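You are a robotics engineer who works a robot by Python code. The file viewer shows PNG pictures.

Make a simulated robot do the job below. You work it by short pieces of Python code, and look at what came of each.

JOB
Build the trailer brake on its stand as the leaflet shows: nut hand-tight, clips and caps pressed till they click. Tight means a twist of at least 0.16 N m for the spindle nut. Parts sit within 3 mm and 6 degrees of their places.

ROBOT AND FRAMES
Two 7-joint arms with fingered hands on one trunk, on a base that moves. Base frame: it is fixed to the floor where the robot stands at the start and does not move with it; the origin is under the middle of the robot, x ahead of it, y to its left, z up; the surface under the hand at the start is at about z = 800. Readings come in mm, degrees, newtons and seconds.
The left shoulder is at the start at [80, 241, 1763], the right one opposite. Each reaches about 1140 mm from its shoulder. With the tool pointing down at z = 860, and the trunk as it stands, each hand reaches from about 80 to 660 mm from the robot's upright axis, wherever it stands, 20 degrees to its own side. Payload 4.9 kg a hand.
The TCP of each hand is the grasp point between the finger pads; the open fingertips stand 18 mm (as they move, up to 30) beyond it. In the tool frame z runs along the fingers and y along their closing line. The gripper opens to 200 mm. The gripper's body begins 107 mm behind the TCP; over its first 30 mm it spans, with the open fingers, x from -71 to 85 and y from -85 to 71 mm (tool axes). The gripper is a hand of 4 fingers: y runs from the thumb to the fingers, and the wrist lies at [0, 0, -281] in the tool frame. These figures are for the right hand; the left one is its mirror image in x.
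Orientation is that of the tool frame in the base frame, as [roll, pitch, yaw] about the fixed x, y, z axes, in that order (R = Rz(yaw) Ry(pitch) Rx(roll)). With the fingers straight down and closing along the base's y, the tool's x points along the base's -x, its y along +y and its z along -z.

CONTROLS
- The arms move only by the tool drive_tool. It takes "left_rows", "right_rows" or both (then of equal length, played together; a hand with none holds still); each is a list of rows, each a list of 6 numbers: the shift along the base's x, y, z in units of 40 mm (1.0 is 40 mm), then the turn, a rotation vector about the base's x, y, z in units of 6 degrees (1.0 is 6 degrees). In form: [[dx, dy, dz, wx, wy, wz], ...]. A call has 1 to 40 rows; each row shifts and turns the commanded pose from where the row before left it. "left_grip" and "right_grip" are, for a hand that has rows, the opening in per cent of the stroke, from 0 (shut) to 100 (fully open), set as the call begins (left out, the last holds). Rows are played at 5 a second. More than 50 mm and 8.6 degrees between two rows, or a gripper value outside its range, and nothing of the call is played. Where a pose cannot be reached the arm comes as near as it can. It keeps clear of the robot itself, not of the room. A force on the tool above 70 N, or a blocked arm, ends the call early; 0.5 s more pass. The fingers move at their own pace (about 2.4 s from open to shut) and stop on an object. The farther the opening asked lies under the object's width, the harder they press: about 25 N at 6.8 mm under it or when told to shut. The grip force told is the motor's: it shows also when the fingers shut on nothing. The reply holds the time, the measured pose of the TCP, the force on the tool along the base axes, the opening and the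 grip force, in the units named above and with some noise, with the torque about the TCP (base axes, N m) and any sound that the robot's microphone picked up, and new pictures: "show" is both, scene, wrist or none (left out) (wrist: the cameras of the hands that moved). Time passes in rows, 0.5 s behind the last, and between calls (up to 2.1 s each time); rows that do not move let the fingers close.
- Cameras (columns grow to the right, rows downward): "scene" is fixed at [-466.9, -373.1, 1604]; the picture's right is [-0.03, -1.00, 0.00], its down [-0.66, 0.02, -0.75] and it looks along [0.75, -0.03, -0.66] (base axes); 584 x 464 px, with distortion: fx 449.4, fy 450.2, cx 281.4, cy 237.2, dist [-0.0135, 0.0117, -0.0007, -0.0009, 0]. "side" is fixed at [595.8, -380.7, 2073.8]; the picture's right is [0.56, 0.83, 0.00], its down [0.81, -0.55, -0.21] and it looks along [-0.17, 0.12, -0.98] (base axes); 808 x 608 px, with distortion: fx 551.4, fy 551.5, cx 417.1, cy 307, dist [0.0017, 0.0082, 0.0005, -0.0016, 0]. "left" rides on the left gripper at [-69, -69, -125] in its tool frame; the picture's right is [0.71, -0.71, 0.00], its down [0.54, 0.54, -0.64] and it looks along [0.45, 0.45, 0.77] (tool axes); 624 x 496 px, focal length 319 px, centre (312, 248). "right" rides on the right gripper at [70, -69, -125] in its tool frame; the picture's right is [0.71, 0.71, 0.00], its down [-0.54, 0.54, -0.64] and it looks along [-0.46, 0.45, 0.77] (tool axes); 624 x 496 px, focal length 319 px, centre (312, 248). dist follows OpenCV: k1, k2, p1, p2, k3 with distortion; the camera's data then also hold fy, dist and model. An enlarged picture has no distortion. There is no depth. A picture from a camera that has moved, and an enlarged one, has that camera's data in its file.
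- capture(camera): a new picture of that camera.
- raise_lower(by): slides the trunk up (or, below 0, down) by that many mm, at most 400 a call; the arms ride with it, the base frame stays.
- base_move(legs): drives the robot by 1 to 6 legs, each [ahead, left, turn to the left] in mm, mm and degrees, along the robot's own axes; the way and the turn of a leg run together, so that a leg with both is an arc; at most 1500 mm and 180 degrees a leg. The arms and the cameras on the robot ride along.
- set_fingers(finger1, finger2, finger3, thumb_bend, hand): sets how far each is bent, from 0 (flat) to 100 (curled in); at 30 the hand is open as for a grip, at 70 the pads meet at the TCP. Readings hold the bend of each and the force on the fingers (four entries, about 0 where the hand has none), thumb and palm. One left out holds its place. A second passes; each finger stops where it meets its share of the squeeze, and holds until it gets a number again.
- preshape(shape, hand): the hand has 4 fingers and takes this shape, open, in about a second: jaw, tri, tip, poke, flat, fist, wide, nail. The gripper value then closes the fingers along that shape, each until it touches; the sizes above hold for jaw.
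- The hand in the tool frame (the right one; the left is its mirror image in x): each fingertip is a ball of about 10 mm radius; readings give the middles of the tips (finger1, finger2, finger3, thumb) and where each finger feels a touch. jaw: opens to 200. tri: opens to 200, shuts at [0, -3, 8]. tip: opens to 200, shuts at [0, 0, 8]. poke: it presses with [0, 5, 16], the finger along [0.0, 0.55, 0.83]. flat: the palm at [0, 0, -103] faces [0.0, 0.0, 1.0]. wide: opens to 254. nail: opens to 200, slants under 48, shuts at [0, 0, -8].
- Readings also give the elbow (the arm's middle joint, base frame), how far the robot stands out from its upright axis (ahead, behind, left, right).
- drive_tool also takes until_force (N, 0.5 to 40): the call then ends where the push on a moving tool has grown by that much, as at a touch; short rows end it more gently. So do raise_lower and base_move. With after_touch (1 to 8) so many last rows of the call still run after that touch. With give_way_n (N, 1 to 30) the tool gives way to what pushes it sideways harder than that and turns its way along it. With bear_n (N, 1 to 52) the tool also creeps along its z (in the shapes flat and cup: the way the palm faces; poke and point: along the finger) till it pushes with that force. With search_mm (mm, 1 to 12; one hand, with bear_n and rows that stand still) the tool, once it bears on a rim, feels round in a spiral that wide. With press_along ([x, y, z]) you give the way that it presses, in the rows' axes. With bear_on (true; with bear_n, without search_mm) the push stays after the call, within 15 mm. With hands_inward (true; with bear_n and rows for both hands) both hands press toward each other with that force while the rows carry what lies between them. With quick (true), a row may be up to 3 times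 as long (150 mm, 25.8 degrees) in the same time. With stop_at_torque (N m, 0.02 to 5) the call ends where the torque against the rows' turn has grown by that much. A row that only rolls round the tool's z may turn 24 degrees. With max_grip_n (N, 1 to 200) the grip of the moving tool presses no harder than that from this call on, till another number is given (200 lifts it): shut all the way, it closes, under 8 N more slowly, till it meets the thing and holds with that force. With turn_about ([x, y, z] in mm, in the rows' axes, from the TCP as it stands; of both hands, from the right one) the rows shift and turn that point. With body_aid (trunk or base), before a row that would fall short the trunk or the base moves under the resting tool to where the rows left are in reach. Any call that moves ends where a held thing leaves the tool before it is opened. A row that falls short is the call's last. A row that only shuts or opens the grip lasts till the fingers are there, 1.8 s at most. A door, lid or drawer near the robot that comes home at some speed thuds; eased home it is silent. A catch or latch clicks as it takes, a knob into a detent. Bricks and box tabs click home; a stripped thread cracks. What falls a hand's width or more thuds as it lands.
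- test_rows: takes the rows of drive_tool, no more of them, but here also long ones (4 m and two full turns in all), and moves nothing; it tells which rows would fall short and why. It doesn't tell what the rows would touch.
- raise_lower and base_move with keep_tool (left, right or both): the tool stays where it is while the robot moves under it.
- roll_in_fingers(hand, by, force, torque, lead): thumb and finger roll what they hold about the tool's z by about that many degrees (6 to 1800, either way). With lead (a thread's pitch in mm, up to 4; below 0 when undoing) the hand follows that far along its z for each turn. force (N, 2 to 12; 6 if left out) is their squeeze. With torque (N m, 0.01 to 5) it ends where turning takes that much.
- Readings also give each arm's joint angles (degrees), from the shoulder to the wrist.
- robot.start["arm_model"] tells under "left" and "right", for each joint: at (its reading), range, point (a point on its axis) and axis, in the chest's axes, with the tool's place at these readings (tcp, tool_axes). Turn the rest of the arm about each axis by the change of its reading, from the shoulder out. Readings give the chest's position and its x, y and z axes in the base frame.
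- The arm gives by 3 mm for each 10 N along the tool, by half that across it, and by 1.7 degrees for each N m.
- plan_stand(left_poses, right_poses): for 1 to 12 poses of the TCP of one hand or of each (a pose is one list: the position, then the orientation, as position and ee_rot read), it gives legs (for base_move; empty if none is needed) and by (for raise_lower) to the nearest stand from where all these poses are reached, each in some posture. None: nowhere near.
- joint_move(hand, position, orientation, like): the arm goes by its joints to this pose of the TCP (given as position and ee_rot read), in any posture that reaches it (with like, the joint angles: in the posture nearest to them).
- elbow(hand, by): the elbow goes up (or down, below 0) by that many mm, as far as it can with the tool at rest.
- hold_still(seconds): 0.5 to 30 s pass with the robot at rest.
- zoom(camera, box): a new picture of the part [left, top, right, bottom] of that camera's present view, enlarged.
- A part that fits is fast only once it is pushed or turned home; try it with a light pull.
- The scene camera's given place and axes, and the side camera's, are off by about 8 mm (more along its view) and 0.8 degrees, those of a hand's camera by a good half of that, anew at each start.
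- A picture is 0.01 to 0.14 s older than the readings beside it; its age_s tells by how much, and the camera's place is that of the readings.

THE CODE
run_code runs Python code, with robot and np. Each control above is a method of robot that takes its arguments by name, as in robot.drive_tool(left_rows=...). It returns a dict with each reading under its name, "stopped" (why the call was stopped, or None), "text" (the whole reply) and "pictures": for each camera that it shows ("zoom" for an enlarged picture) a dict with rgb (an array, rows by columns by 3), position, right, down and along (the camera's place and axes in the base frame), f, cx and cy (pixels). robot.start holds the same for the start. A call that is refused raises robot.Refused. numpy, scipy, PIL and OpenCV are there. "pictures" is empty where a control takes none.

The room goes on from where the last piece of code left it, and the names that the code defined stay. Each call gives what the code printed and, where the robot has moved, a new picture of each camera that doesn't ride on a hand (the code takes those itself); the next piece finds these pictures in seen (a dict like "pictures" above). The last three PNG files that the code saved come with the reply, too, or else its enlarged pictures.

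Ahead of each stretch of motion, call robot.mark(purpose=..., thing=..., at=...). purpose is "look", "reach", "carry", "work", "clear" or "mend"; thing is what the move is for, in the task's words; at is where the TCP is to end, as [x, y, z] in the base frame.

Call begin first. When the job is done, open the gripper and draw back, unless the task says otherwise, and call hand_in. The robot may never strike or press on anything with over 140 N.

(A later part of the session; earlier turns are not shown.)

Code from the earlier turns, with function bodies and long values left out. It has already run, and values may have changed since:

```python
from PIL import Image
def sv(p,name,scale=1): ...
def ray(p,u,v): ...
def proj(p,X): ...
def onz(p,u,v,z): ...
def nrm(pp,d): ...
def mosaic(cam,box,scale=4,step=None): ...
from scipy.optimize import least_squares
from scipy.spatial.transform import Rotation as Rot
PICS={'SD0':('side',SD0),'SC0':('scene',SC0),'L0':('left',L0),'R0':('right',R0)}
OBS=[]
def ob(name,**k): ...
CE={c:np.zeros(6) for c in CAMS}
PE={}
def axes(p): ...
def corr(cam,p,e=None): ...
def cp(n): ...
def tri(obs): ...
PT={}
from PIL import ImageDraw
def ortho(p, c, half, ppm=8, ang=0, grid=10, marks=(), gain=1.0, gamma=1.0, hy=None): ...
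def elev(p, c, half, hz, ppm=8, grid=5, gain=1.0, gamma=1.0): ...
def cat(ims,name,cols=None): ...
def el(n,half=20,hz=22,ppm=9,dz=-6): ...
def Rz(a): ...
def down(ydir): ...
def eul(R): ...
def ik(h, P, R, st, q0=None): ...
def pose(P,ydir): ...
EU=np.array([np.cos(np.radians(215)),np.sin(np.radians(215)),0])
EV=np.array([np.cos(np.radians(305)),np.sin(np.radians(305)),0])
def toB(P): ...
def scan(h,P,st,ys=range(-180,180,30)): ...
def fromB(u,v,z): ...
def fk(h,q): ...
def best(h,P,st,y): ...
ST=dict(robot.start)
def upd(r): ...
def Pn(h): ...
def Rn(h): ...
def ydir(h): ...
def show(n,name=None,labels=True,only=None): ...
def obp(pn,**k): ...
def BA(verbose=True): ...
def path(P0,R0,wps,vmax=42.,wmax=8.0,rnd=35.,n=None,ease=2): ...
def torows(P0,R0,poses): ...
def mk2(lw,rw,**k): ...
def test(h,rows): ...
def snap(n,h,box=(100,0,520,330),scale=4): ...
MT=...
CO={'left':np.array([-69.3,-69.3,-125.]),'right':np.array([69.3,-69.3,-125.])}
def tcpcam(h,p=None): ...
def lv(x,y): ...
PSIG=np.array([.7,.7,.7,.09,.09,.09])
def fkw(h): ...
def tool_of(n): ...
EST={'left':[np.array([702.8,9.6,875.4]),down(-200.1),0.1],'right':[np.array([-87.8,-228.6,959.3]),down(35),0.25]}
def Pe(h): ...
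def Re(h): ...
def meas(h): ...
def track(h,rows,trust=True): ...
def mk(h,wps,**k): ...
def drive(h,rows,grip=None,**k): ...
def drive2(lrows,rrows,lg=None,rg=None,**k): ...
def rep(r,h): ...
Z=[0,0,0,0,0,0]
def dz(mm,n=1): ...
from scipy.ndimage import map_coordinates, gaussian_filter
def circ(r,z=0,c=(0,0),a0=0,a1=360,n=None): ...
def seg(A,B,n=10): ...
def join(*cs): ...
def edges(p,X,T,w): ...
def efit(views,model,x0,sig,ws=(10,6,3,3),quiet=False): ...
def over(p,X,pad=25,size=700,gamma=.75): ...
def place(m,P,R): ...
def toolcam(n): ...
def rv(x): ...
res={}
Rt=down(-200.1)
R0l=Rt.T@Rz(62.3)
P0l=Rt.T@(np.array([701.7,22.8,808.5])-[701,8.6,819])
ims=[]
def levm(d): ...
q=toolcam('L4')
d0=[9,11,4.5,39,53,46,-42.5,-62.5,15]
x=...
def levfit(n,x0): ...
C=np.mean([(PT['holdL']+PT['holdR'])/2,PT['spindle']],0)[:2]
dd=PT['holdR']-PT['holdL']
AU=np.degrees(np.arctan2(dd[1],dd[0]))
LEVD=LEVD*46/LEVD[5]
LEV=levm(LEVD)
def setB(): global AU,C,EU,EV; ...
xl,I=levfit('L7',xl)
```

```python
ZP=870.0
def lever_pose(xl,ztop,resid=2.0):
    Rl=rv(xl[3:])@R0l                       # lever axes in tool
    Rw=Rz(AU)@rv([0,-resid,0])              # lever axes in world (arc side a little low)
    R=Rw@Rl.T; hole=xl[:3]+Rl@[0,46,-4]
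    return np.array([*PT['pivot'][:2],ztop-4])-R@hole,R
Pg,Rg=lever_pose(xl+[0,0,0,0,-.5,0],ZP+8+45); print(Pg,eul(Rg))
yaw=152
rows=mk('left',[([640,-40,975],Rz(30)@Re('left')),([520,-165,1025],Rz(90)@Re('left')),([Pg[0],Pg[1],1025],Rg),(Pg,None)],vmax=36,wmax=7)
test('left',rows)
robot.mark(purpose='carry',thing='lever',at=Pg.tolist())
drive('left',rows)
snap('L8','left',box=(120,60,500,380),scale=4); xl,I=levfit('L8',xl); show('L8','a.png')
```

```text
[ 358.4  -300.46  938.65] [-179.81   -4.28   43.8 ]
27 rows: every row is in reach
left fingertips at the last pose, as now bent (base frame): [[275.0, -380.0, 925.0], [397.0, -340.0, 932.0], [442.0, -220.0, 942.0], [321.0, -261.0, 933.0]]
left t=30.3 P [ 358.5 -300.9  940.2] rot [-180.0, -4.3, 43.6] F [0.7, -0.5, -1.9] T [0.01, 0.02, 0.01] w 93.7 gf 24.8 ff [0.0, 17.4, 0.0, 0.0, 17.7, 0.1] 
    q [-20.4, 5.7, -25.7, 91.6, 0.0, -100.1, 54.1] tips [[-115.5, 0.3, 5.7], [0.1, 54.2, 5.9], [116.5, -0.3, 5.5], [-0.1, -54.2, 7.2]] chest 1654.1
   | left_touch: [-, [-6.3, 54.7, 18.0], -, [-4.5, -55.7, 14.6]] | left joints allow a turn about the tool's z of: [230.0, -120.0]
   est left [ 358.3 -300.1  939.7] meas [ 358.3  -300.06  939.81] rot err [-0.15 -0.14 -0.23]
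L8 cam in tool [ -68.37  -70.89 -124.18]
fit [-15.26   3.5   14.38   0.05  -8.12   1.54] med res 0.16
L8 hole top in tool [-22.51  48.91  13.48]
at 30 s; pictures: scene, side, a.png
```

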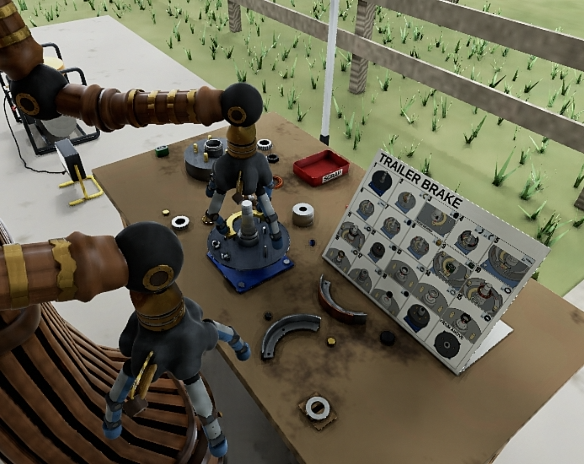

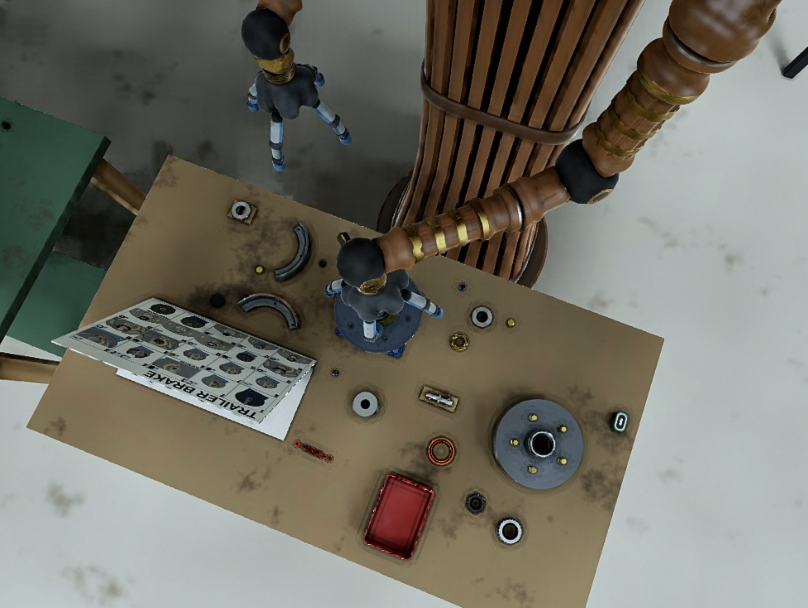

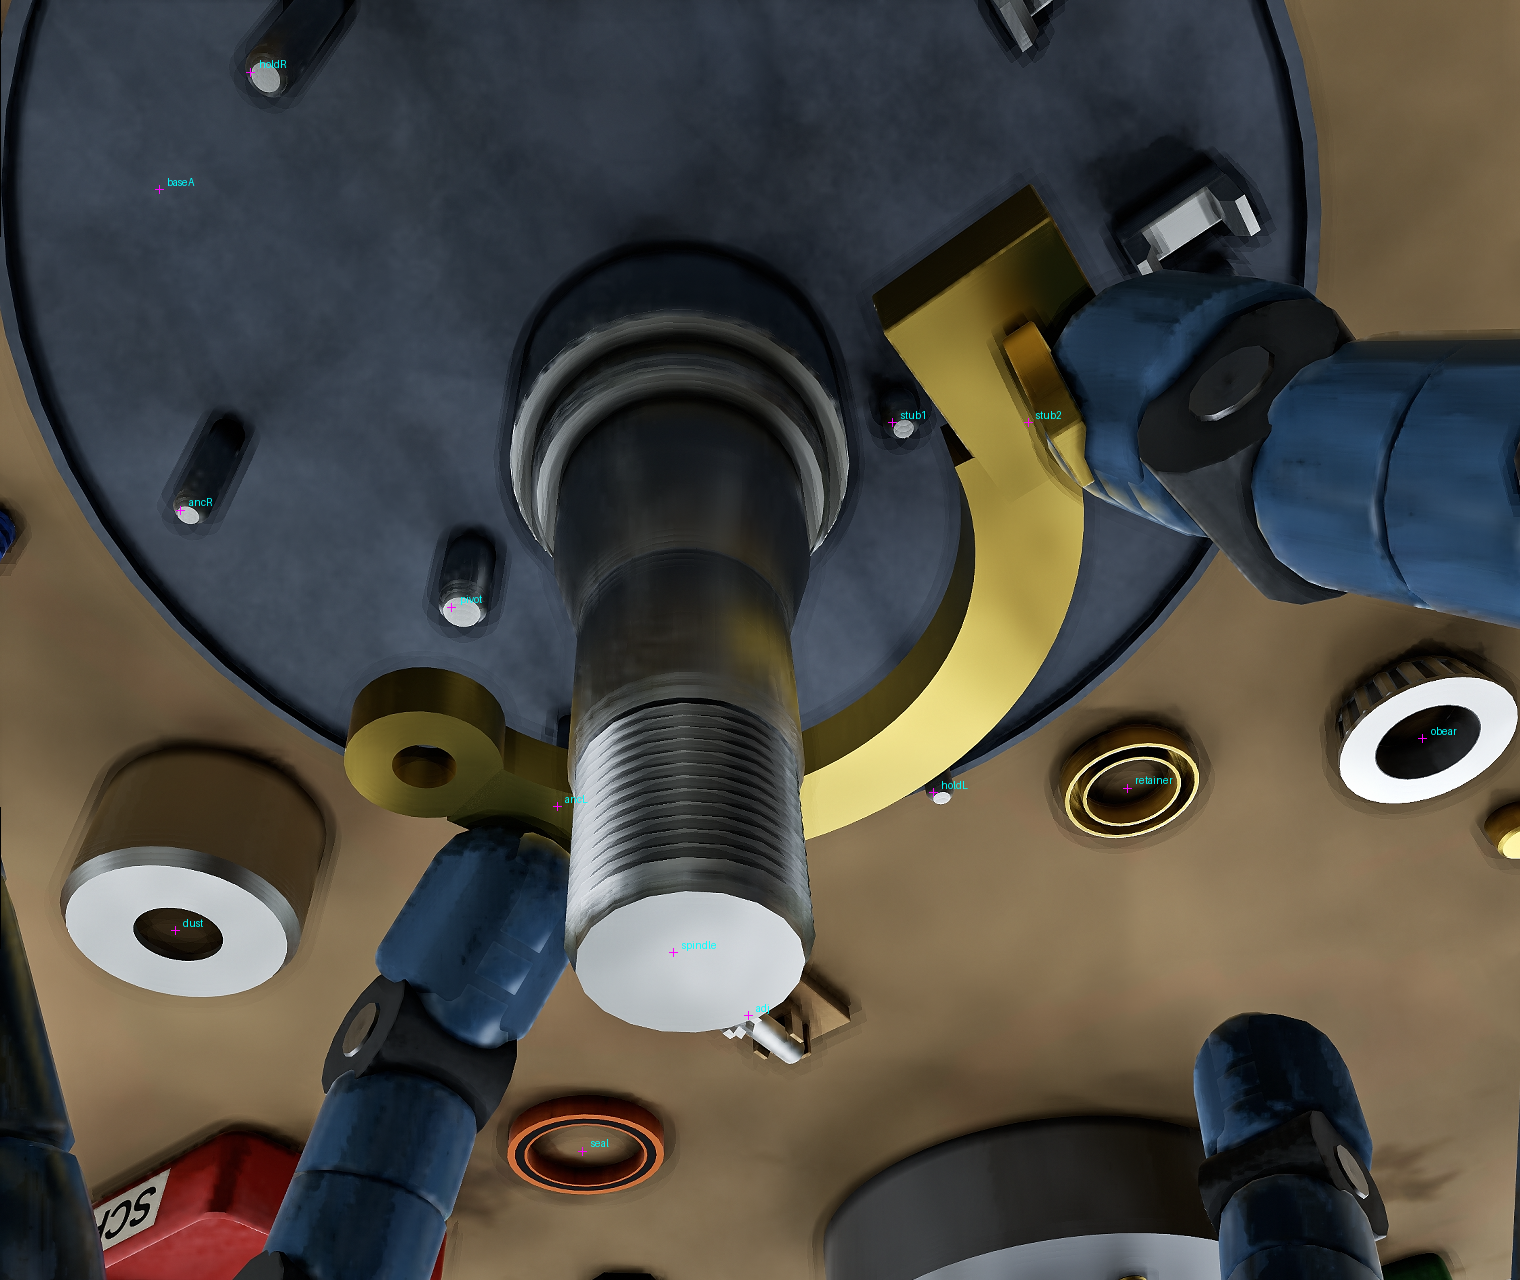

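```python
obp('L8',holdR=(265,77),ancR=(188,515),pivot=(461,612),stub1=(903,429),holdL=(942,798),spindle=(691,961,1.5),retainer=(1131,790,1.5),obear=(1427,742,1.5),dust=(178,934,1.5),seal=(585,1154,1.5))
OBS[:]=[(o[0],o[1],o[2],2.0 if o[0]=='spindle' and o[1] in('SD0','R0') else o[3]) for o in OBS]
s=BA(); setB(); print(C,AU)
for n in ['spindle','pivot','ancL','ancR','holdL','holdR','stub1','stub2']: print(n,PT[n],toB(PT[n]))
def sync(n):
    h=PICS[n][0]; P,R=tool_of(n); print('sync',h,'by',P-Pe(h),np.degrees(Rot.from_matrix(R@Re(h).T).as_rotvec())); EST[h]=[P,R,0.03]
sync('L8')
print('plate z from pin feet',[tri([(cp('L8'),uv),({'position':PT[n],'along':np.array([0,0,-1.]),'right':np.zeros(3),'down':np.zeros(3),'cx':0,'cy':0,'f':1},(0,0))])[2] for n,uv in [('ancR',(229,425)),('pivot',(471,548))]])
Pg,Rg=lever_pose(xl+[0,0,0,0,-.4,0],PT['pivot'][2]+8+3,resid=2.5); print(Pg,eul(Rg))
robot.mark(purpose='carry',thing='lever',at=Pg.tolist())
drive('left',mk('left',[(Pg,Rg)],vmax=12))
snap('L9','left',box=(120,60,500,380),scale=4); xl,I=levfit('L9',xl); show('L9','a.png')
```

```text
side [-0.7, 1.15, -12.77, -0.47, 0.4, 0.15]
scene [0.14, 1.18, 9.37, -0.35, -0.58, -0.82]
left [-3.06, -2.0, -1.02, -0.3, 0.33, 0.41]
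right [4.32, -0.66, -5.1, 0.66, -0.16, 0.13]
  L1 [ 0.06 -0.22  0.53  0.07 -0.04  0.04]
  R1 [ 0.27 -0.11  0.12  0.01  0.05  0.02]
  L2 [ 0.49  0.23 -0.36 -0.07 -0.02  0.05]
  R2 [-0.16  0.19 -0.26 -0.03 -0.05  0.  ]
  L3 [-0.26 -0.03 -0.24  0.02  0.03 -0.08]
  L8 [-0.71 -0.36  0.19  0.03  0.05 -0.02]
  res tabcorner R0 [-1.02 -2.36]
  res baseA L1 [0.09 2.64]
rms 0.5856411621613442
[ 351.05 -311.85] 214.79989479617956
spindle [ 351.14 -311.87  980.85] [ -0.06   0.07 980.85]
pivot [ 377.07 -349.66  886.63] [  0.21  45.9  886.63]
ancL [ 418.24 -337.72  893.33] [-40.4   59.59 893.33]
ancR [ 351.88 -383.7   893.5 ] [ 40.33  59.47 893.5 ]
holdL [ 410.1  -270.69  903.69] [-71.97  -0.1  903.69]
holdR [ 291.83 -352.96  903.12] [ 72.09  -0.04 903.12]
stub1 [ 353.11 -276.62  877.37] [-21.79 -27.75 877.37]
stub2 [ 354.25 -254.9   877.29] [-35.12 -44.93 877.29]
sync left by [-0.42  0.32 -0.75] [-0.15 -0.11 -0.19]
plate z from pin feet [np.float64(867.5720115718182), np.float64(868.2994088563723)]
[ 358.42 -299.83  913.55] [-179.77   -6.05   43.91]
left t=31.8 P [ 359.9 -301.2  914.6] rot [-179.5, -6.2, 44.1] F [-0.2, -1.0, -2.0] T [-0.03, 0.03, -0.01] w 93.7 gf 24.6 ff [0.0, 17.4, 0.0, 0.1, 17.5, 0.0] 
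    q [-21.2, 7.2, -26.0, 86.3, 0.1, -98.1, 55.6] tips [[-115.5, 0.3, 5.7], [-0.4, 55.0, 6.2], [116.5, -0.3, 5.5], [-0.1, -54.2, 7.2]] chest 1654.1
   | left_touch: [-, [-6.0, 54.7, 18.0], -, [-3.6, -55.4, 13.8]] | left joints allow a turn about the tool's z of: [230.0, -120.0]
   est left [ 359.63 -300.88  915.49] meas [ 359.63 -300.88  915.49] rot err [0.28 0.06 0.2 ]
L9 cam in tool [ -69.    -70.32 -126.69]
fit [-15.5    4.02  14.16   0.06  -8.33   1.55] med res 0.02
L9 hole top in tool [-22.75  49.43  13.23]
at 32 s; pictures: scene, side, a.png
```

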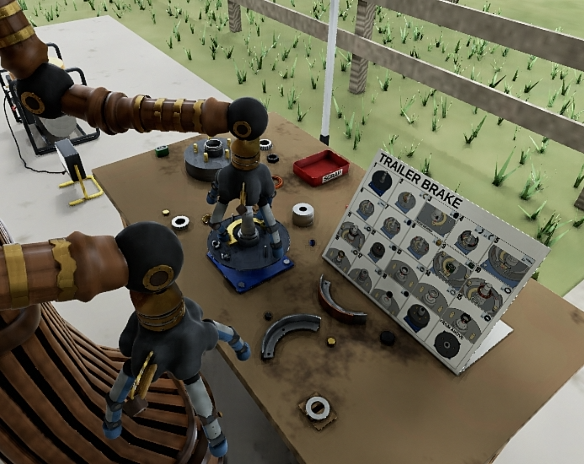

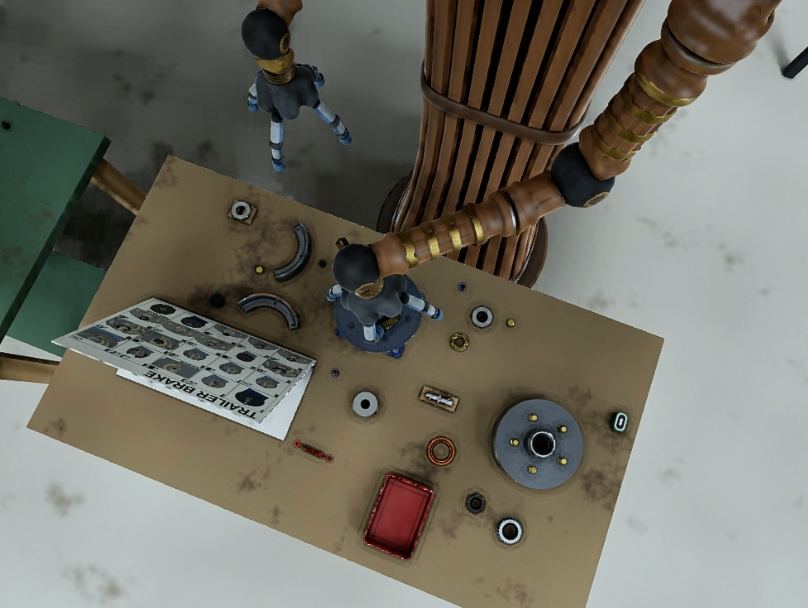

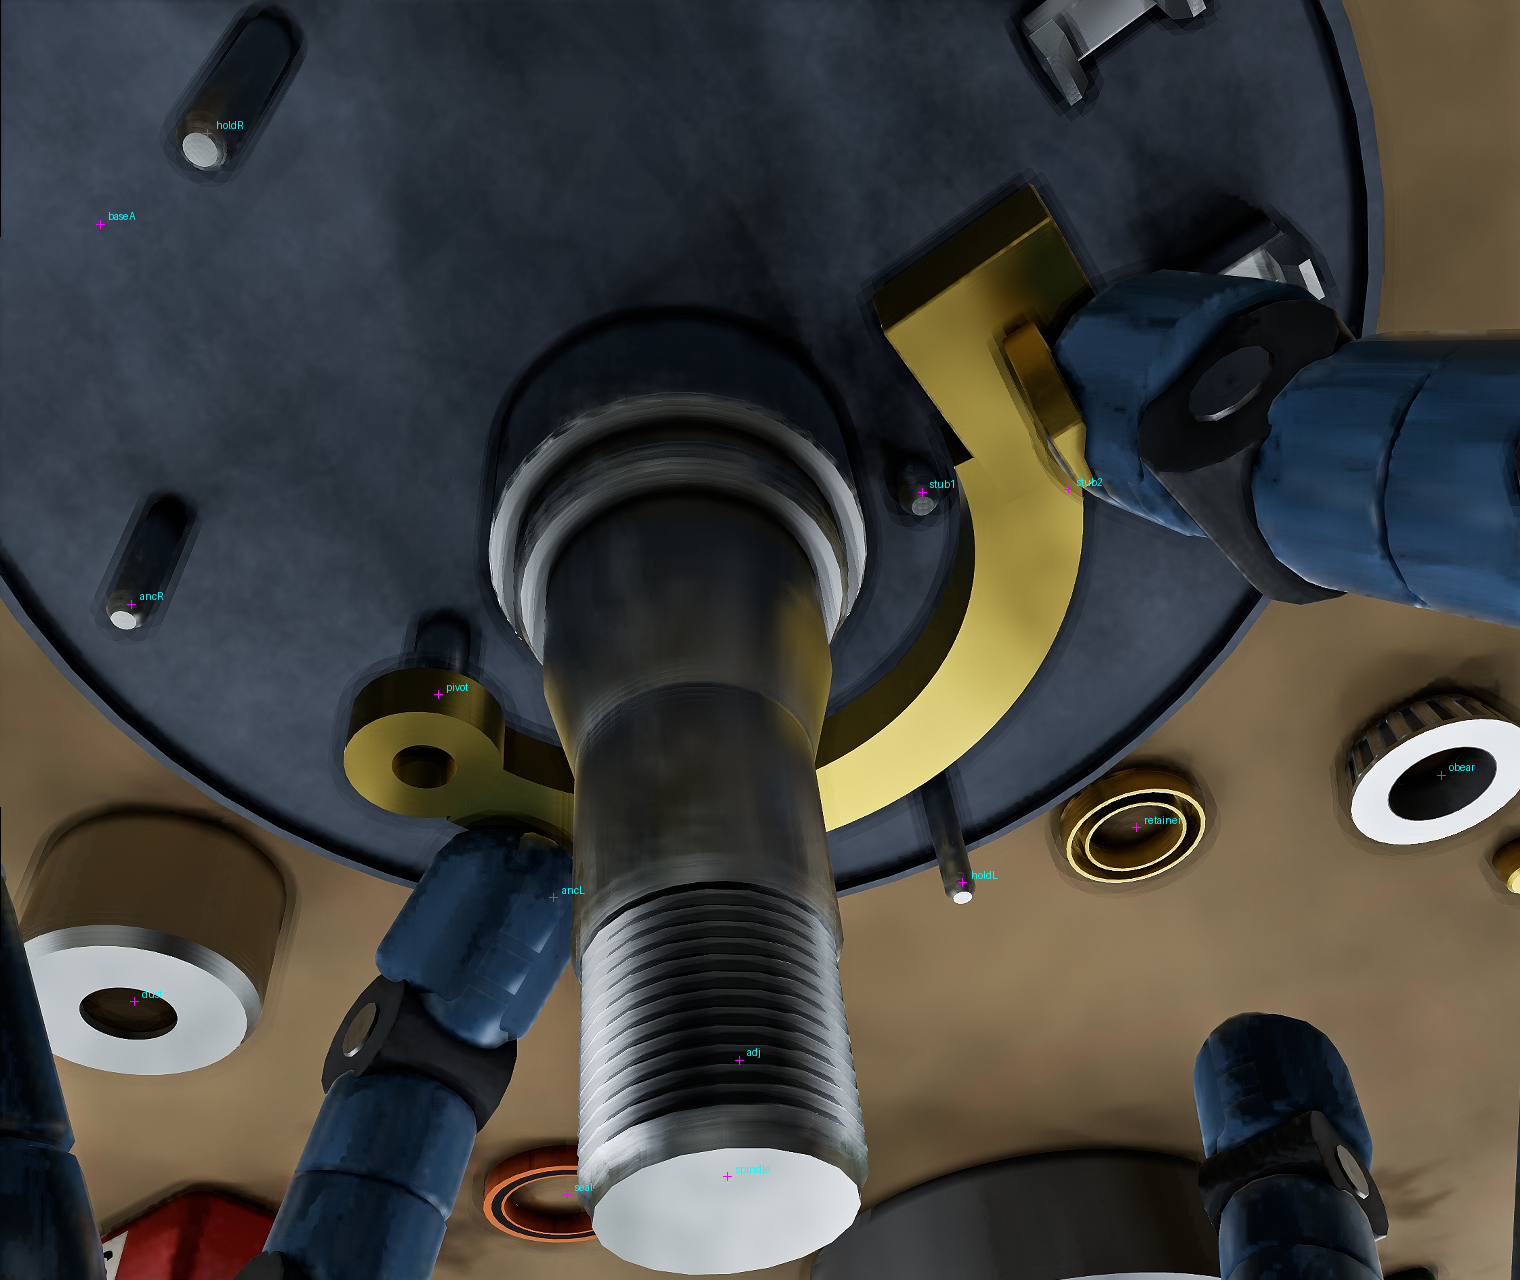

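```python
def locate(n,keep=True,**k):
    h,p=PICS[n]; X=np.array([PT[a] for a in k]); uv=np.array([v[:2] for v in k.values()],float); sg=np.array([v[2] if len(v)>2 else 1. for v in k.values()])
    f=lambda e: np.concatenate([((proj(corr(h,p,CE[h]+e),X)-uv)/sg[:,None]/1.3).ravel(),e/PSIG/1.2])
    s=least_squares(f,np.zeros(6),loss='soft_l1',f_scale=2); PE[n]=s.x; print('locate',n,s.x,'res',np.round(s.fun[:-6]*1.3,1))
    if keep: obp(n,**k)
    sync(n)
locate('L9',holdR=(200,149),ancR=(122,620),stub1=(923,505),holdL=(962,898),spindle=(726,1210,2),retainer=(1135,835,2),obear=(1443,783,2),dust=(128,1013,2))
def w(h,x): return Pe(h)+Re(h)@np.array(x,float)
Rl=rv(xl[3:])@R0l
for nm,x in dict(hole_bottom=[0,46,-8],centre=[0,0,-8],atstub=[-28.4,-36.2,-8],tang=[0,-51.5,0]).items(): print(nm,toB(w('left',xl[:3]+Rl@x)))
print('pivot',toB(PT['pivot']),'finger1',toB(w('left',[-115.5,0,5.7])))
Image.new('RGB',(8,8)).save('a.png')
```

```text
locate L9 [-0.05 -2.15  1.54  0.02  0.09 -0.  ] res [-0.9 -0.3  1.7 -0.2 -0.8  0.8  0.6 -0.5 -0.1 -0.4  0.3  0.6 -0.5  0.5  0.4 -0.1]
sync left by [-0.78  0.75 -1.72] [0.32 0.06 0.25]
hole_bottom [  0.07  46.87 889.71]
centre [  0.26   0.87 889.98]
atstub [-27.96 -35.46 889.11]
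tang [  0.18 -50.58 898.27]
pivot [  0.21  45.9  886.63] finger1 [ 99.6   13.28 895.56]
at 32 s; pictures: a.png
```

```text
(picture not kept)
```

```python
def dB(du=0,dv=0,dzz=0,n=1):
    d=(du*EU+dv*EV+np.array([0,0,dzz]))/40/n; return [[*d.tolist(),0,0,0] for _ in range(n)]
robot.mark(purpose='carry',thing='lever',at=(Pe('left')+[0,0,-21]).tolist())
r=drive('left',dB(0.1,-0.8,-1)+dz(-10,6),until_force=4)
p=snap('L10','left',box=(120,60,500,380),scale=2.5); sv(p,'a.png')
```

```text
left t=33.5 P [ 360.1 -298.9  901.5] rot [-179.5, -6.2, 44.1] F [0.5, -0.4, -2.4] T [0.02, 0.01, 0.02] w 93.6 gf 25.1 ff [0.1, 17.7, 0.0, 0.1, 18.0, 0.0] 
    q [-21.3, 7.1, -26.0, 84.8, 0.1, -96.6, 55.7] tips [[-115.5, 0.3, 5.7], [-0.4, 55.0, 6.2], [116.5, -0.3, 5.5], [-0.1, -54.2, 7.2]] chest 1654.1
   | left_touch: [-, [-6.1, 55.4, 18.0], -, [-5.0, -54.7, 13.7]] | left joints allow a turn about the tool's z of: [230.0, -120.0]
   est left [ 358.41 -299.52  902.66] meas [ 359.21 -299.45  901.78] rot err [-0.01  0.04 -0.02]
L10 cam in tool [ -71.29  -69.64 -125.84]
at 34 s; pictures: scene, side, a.png
```

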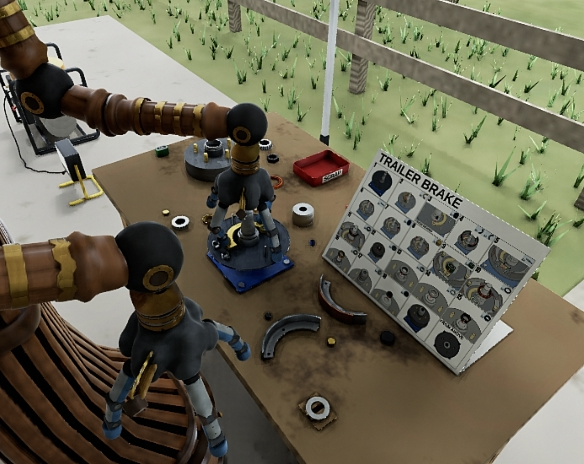

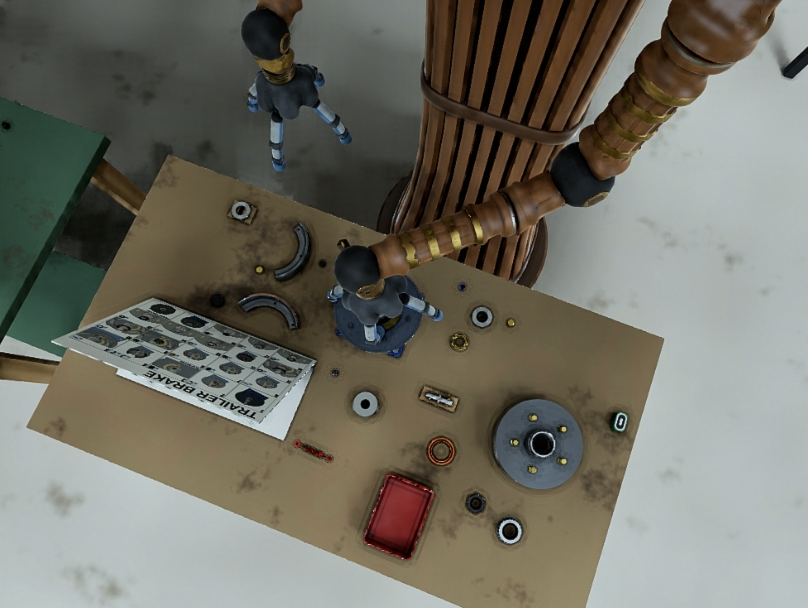

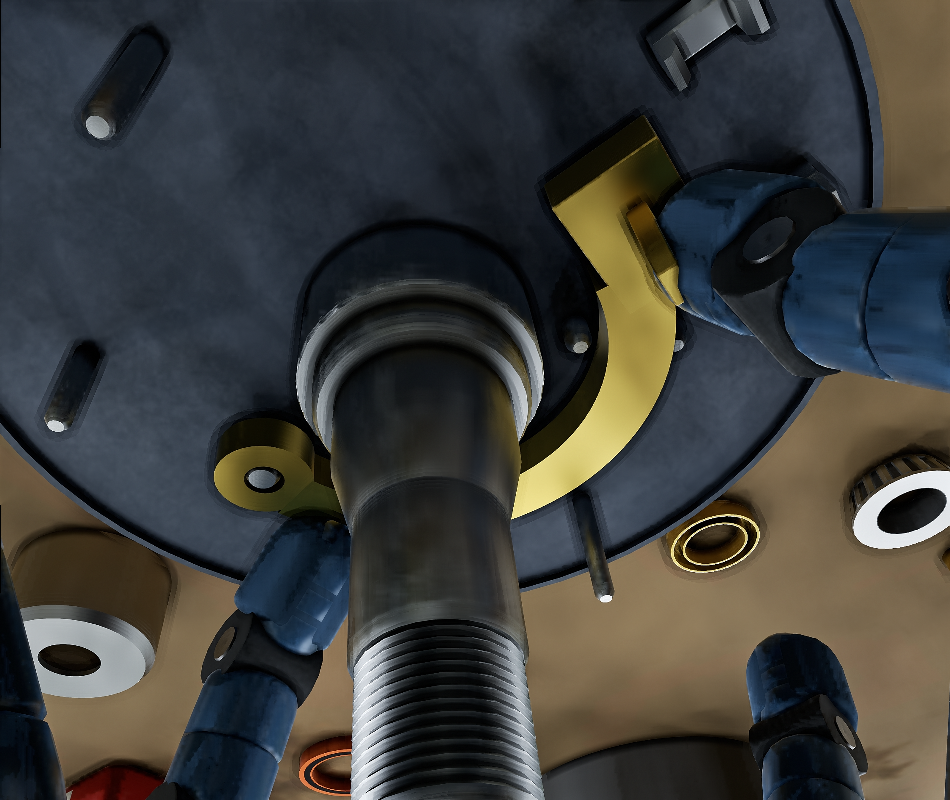

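```python
r=upd(robot.set_fingers(finger1=0,hand='left')); rep(r,'left'); print(ST['left_bend'])
r=drive('left',dz(-13,8),until_force=4)
p=snap('L11','left',box=(120,60,500,380),scale=2.5); sv(p,'a.png')
```

```text
left t=34.5 P [ 360.2 -298.9  901.7] rot [-179.5, -6.1, 44.1] F [0.5, 0.1, -3.0] T [0.01, 0.0, 0.0] w 133.2 gf 17.8 ff [0.0, 17.8, 0.0, 0.0, 17.8, 0.0] 
    q [-21.3, 7.1, -26.0, 84.9, 0.1, -96.6, 55.7] tips [[-136.5, 0.3, -7.9], [-0.4, 55.0, 6.2], [116.5, -0.3, 5.5], [-0.1, -54.2, 7.2]] chest 1654.1
   | left_mean force: [-0.15, 0.03, -1.85] | left_touch: [-, [-5.9, 55.2, 18.8], -, [-3.7, -55.1, 13.3]] | right_mean force: [-0.05, -0.08, 0.04]
[11.0, 52.0, 26.0, 51.0]
left t=36.5 P [ 357.9 -298.5  897. ] rot [-179.7, -6.2, 44.1] F [1.0, 0.4, 0.5] T [0.01, -0.1, 0.03] w 136.0 gf 18.5 ff [0.0, 19.0, 0.0, 0.1, 18.0, 0.1] 
    q [-21.4, 7.2, -26.1, 83.8, 0.1, -95.7, 55.9] tips [[-139.3, -0.5, -9.4], [0.5, 55.3, 7.3], [116.5, -0.3, 5.5], [-0.1, -54.2, 7.2]] chest 1654.0
STOPPED stopped in row 7 (left hand): the force on the tool changed by as much as was asked; the commanded pose now lies on the row's line, as far along as the tool got
   | left_touch: [-, [-4.8, 55.6, 18.0], -, [-3.2, -55.2, 14.9]] | left joints allow a turn about the tool's z of: [230.0, -120.0] | stopped in row 7 (left hand): the force on the tool changed by as much as was asked; the commanded pose now lies on the row's line, as far along as the tool got
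   est left [ 358.15 -298.43  896.41] meas [ 358.15 -298.43  896.41] rot err [-0.14 -0.1  -0.01]
L11 cam in tool [ -69.11  -68.81 -123.83]
at 36 s; pictures: scene, side, a.png
```

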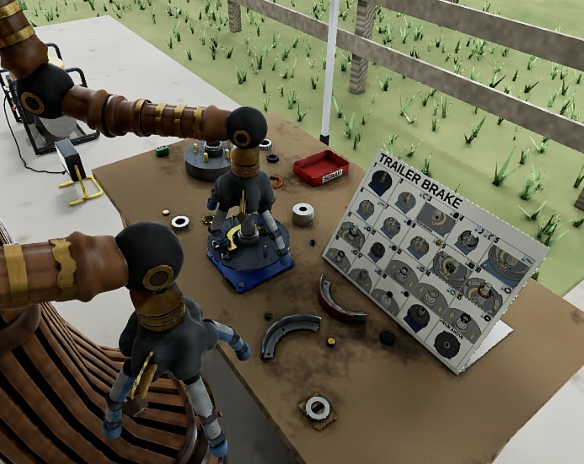

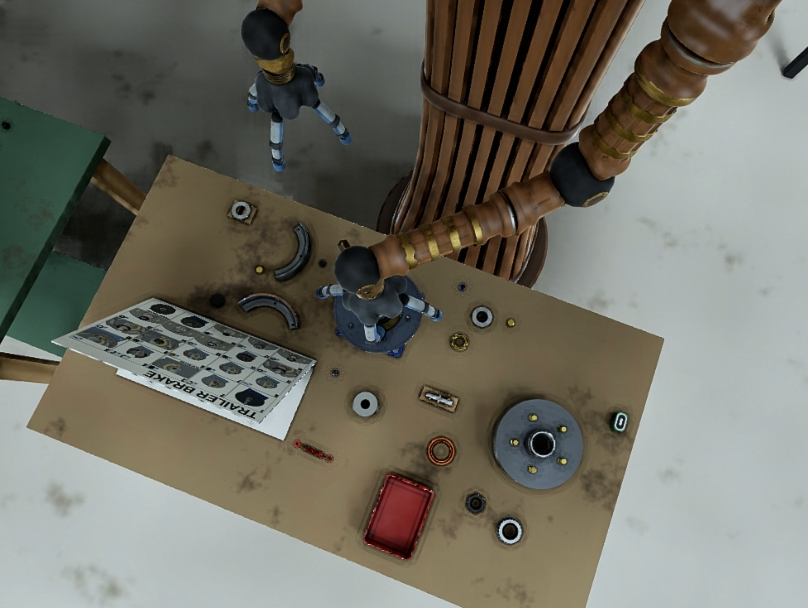

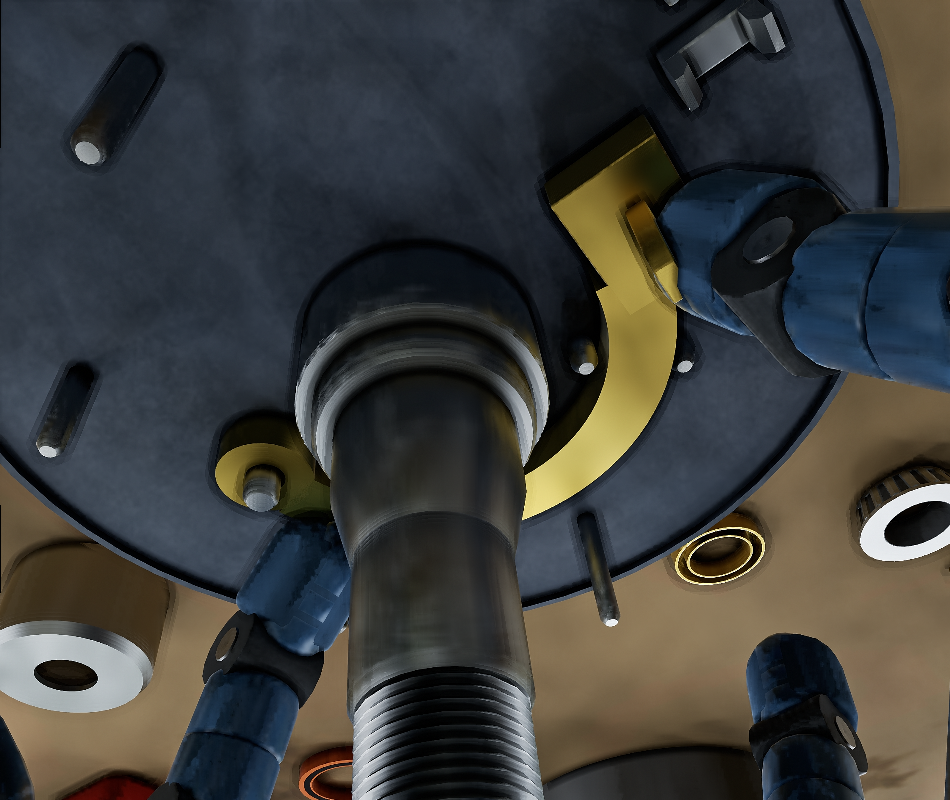

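```python
robot.mark(purpose='clear',thing='lever',at=(Pe('left')+[0,0,130]).tolist())
drive('left',[Z],grip=57)
P0=Pe('left')
drive('left',mk('left',[(P0+[0,0,30],None),(P0+[0,0,128],down(-47)),(fromB(-120,20,1030),None),(fromB(-330,80,1000),down(-55))]))
robot.mark(purpose='reach',thing='clip',at=[*PT['clip'][:2],805])
r=upd(robot.preshape(shape='nail',hand='right')); rep(r,'right'); print(ST['right_bend'])
snap('SD2','side',box=(325,255,430,365),scale=6)
ortho(cp('SD2'),[*C,877],100,5,ang=AU,gain=1.4,gamma=.8).save('a.png')
```

```text
left t=38.0 P [ 358.7 -299.6  895.8] rot [-179.6, -6.2, 44.1] F [0.8, 0.3, -0.1] T [0.0, 0.03, -0.04] w 112.8 gf 0.2 ff [0.0, 0.1, 0.0, 0.0, 0.0, 0.0] 
    q [-21.4, 7.2, -26.0, 83.8, 0.1, -95.7, 55.8] tips [[-146.0, 0.8, -13.2], [0.3, 66.2, 8.3], [146.0, -0.8, -13.1], [-0.3, -66.1, 7.3]] chest 1654.1
   | left_mean force: [0.03, -0.07, -0.19] | right_mean force: [0.26, -0.05, 0.18] | left joints allow a turn about the tool's z of: [230.0, -120.0]
   est left [ 358.18 -298.82  895.85] meas [ 358.22 -299.34  895.09] rot err [-0.03 -0.   -0.06]
left t=41.2 P [ 666.4 -189.1  999.2] rot [179.8, 0.2, 35.1] F [0.5, -0.1, 0.3] T [0.03, -0.03, 0.04] w 113.0 gf 0.0 ff [0.1, 0.0, 0.0, 0.0, 0.0, 0.0] 
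    q [1.6, -0.8, -2.5, 106.9, 0.2, -105.8, 0.5] tips [[-146.0, 0.8, -13.2], [0.3, 66.2, 8.3], [143.5, -0.5, -11.0], [-0.3, -66.1, 7.3]] chest 1654.1
   | left joints allow a turn about the tool's z of: [170.0, -170.0]
   est left [ 666.92 -189.17  999.44] meas [ 666.66 -189.16  999.25] rot err [-0.3   0.02  0.04]
right t=42.1 P [ -87.1 -229.5  958.9] rot [180.0, 0.1, 125.0] F [0.3, -0.8, -0.5] T [0.02, -0.02, 0.02] w 199.6 gf 0.0 ff [0.0, 0.1, 0.0, 0.1, 0.0, 0.0] 
    q [-15.6, -58.9, 25.8, 128.8, 22.8, -74.0, -94.6] tips [[145.5, 0.3, -11.8], [1.2, 109.1, 7.1], [-144.5, 0.2, -12.1], [-0.1, -109.0, 7.9]] chest 1654.1
[0.0, 30.0, 0.0, 30.0]
at 42 s; pictures: scene, side, a.png
```

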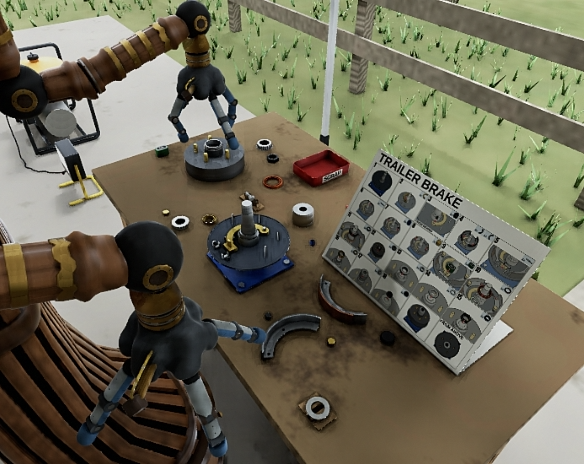

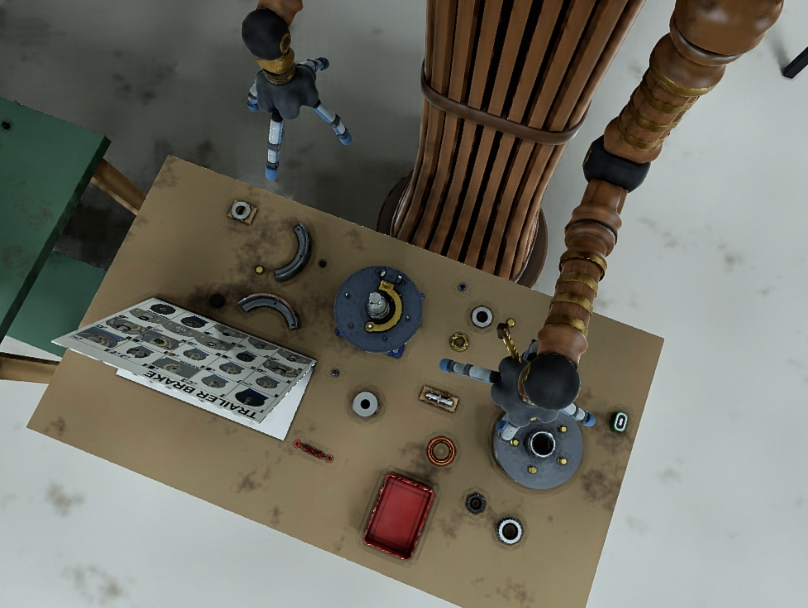

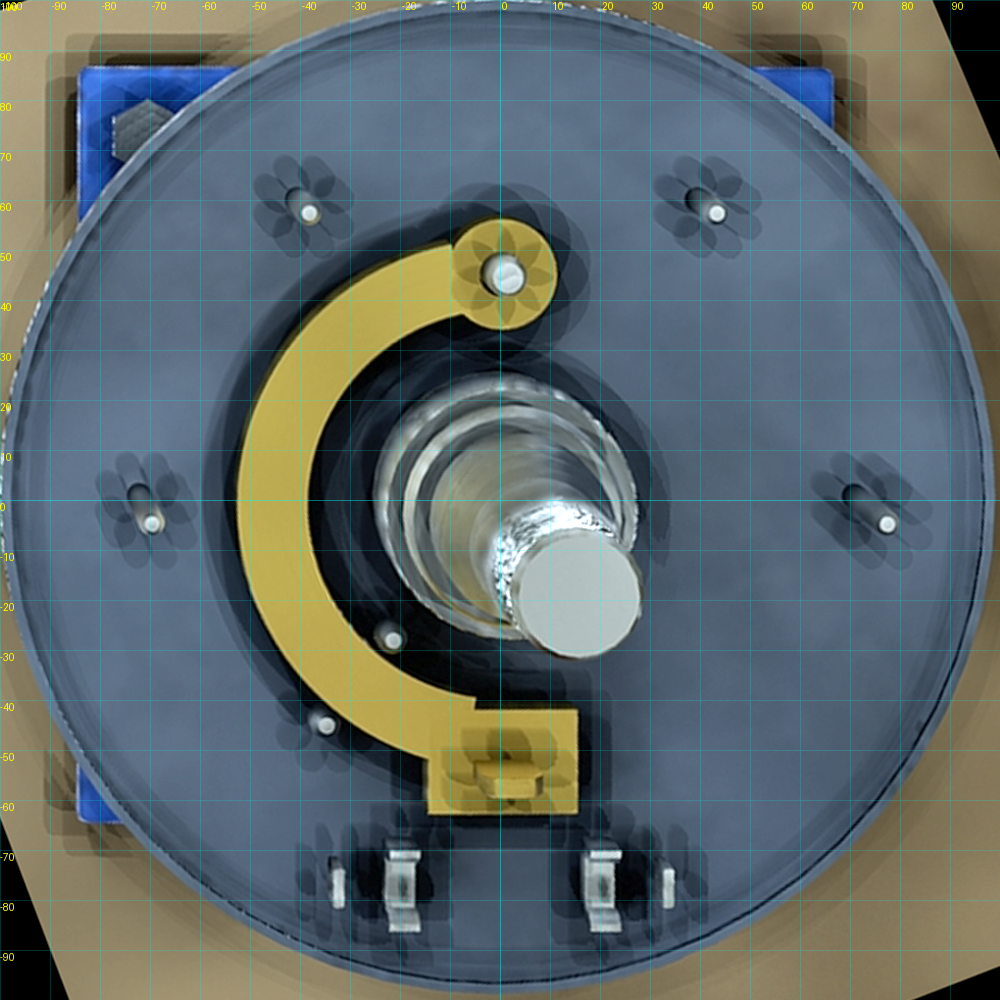

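```python
robot.mark(purpose='reach',thing='clip',at=[90,-320,930])
drive('right',mk('right',[([90,-320,930],down(5))]),grip=12)
print(ST['right_bend'])
S3=mosaic('scene',[170,200,370,400],6); PICS['S3']=('scene',S3); sv(S3,'a.png')
snap('R3','right',box=(100,0,520,330),scale=3); show('R3','b.png')
```

```text
right t=43.9 P [  90.1 -319.3  929.8] rot [-179.8, -0.2, 95.1] F [-0.5, 0.7, 0.3] T [-0.01, 0.03, -0.02] w 100.1 gf 0.0 ff [0.0, 0.0, 0.0, 0.0, 0.0, 0.0] 
    q [-9.4, -31.6, 14.9, 120.7, 7.7, -90.3, -62.9] tips [[145.7, 0.9, -12.9], [-0.7, 54.4, 8.9], [-146.2, -0.5, -12.9], [-0.1, -67.0, 8.9]] chest 1653.2
   | right joints allow a turn about the tool's z of: [60.0, -180.0]
   est right [  90.27 -319.14  930.15] meas [  90.44 -318.58  930.24] rot err [0.16 0.13 0.1 ]
[0.0, 52.0, 0.0, 47.0]
R3 cam in tool [  70.81  -68.95 -125.51]
at 45 s; pictures: scene, side, a.png, b.png
```

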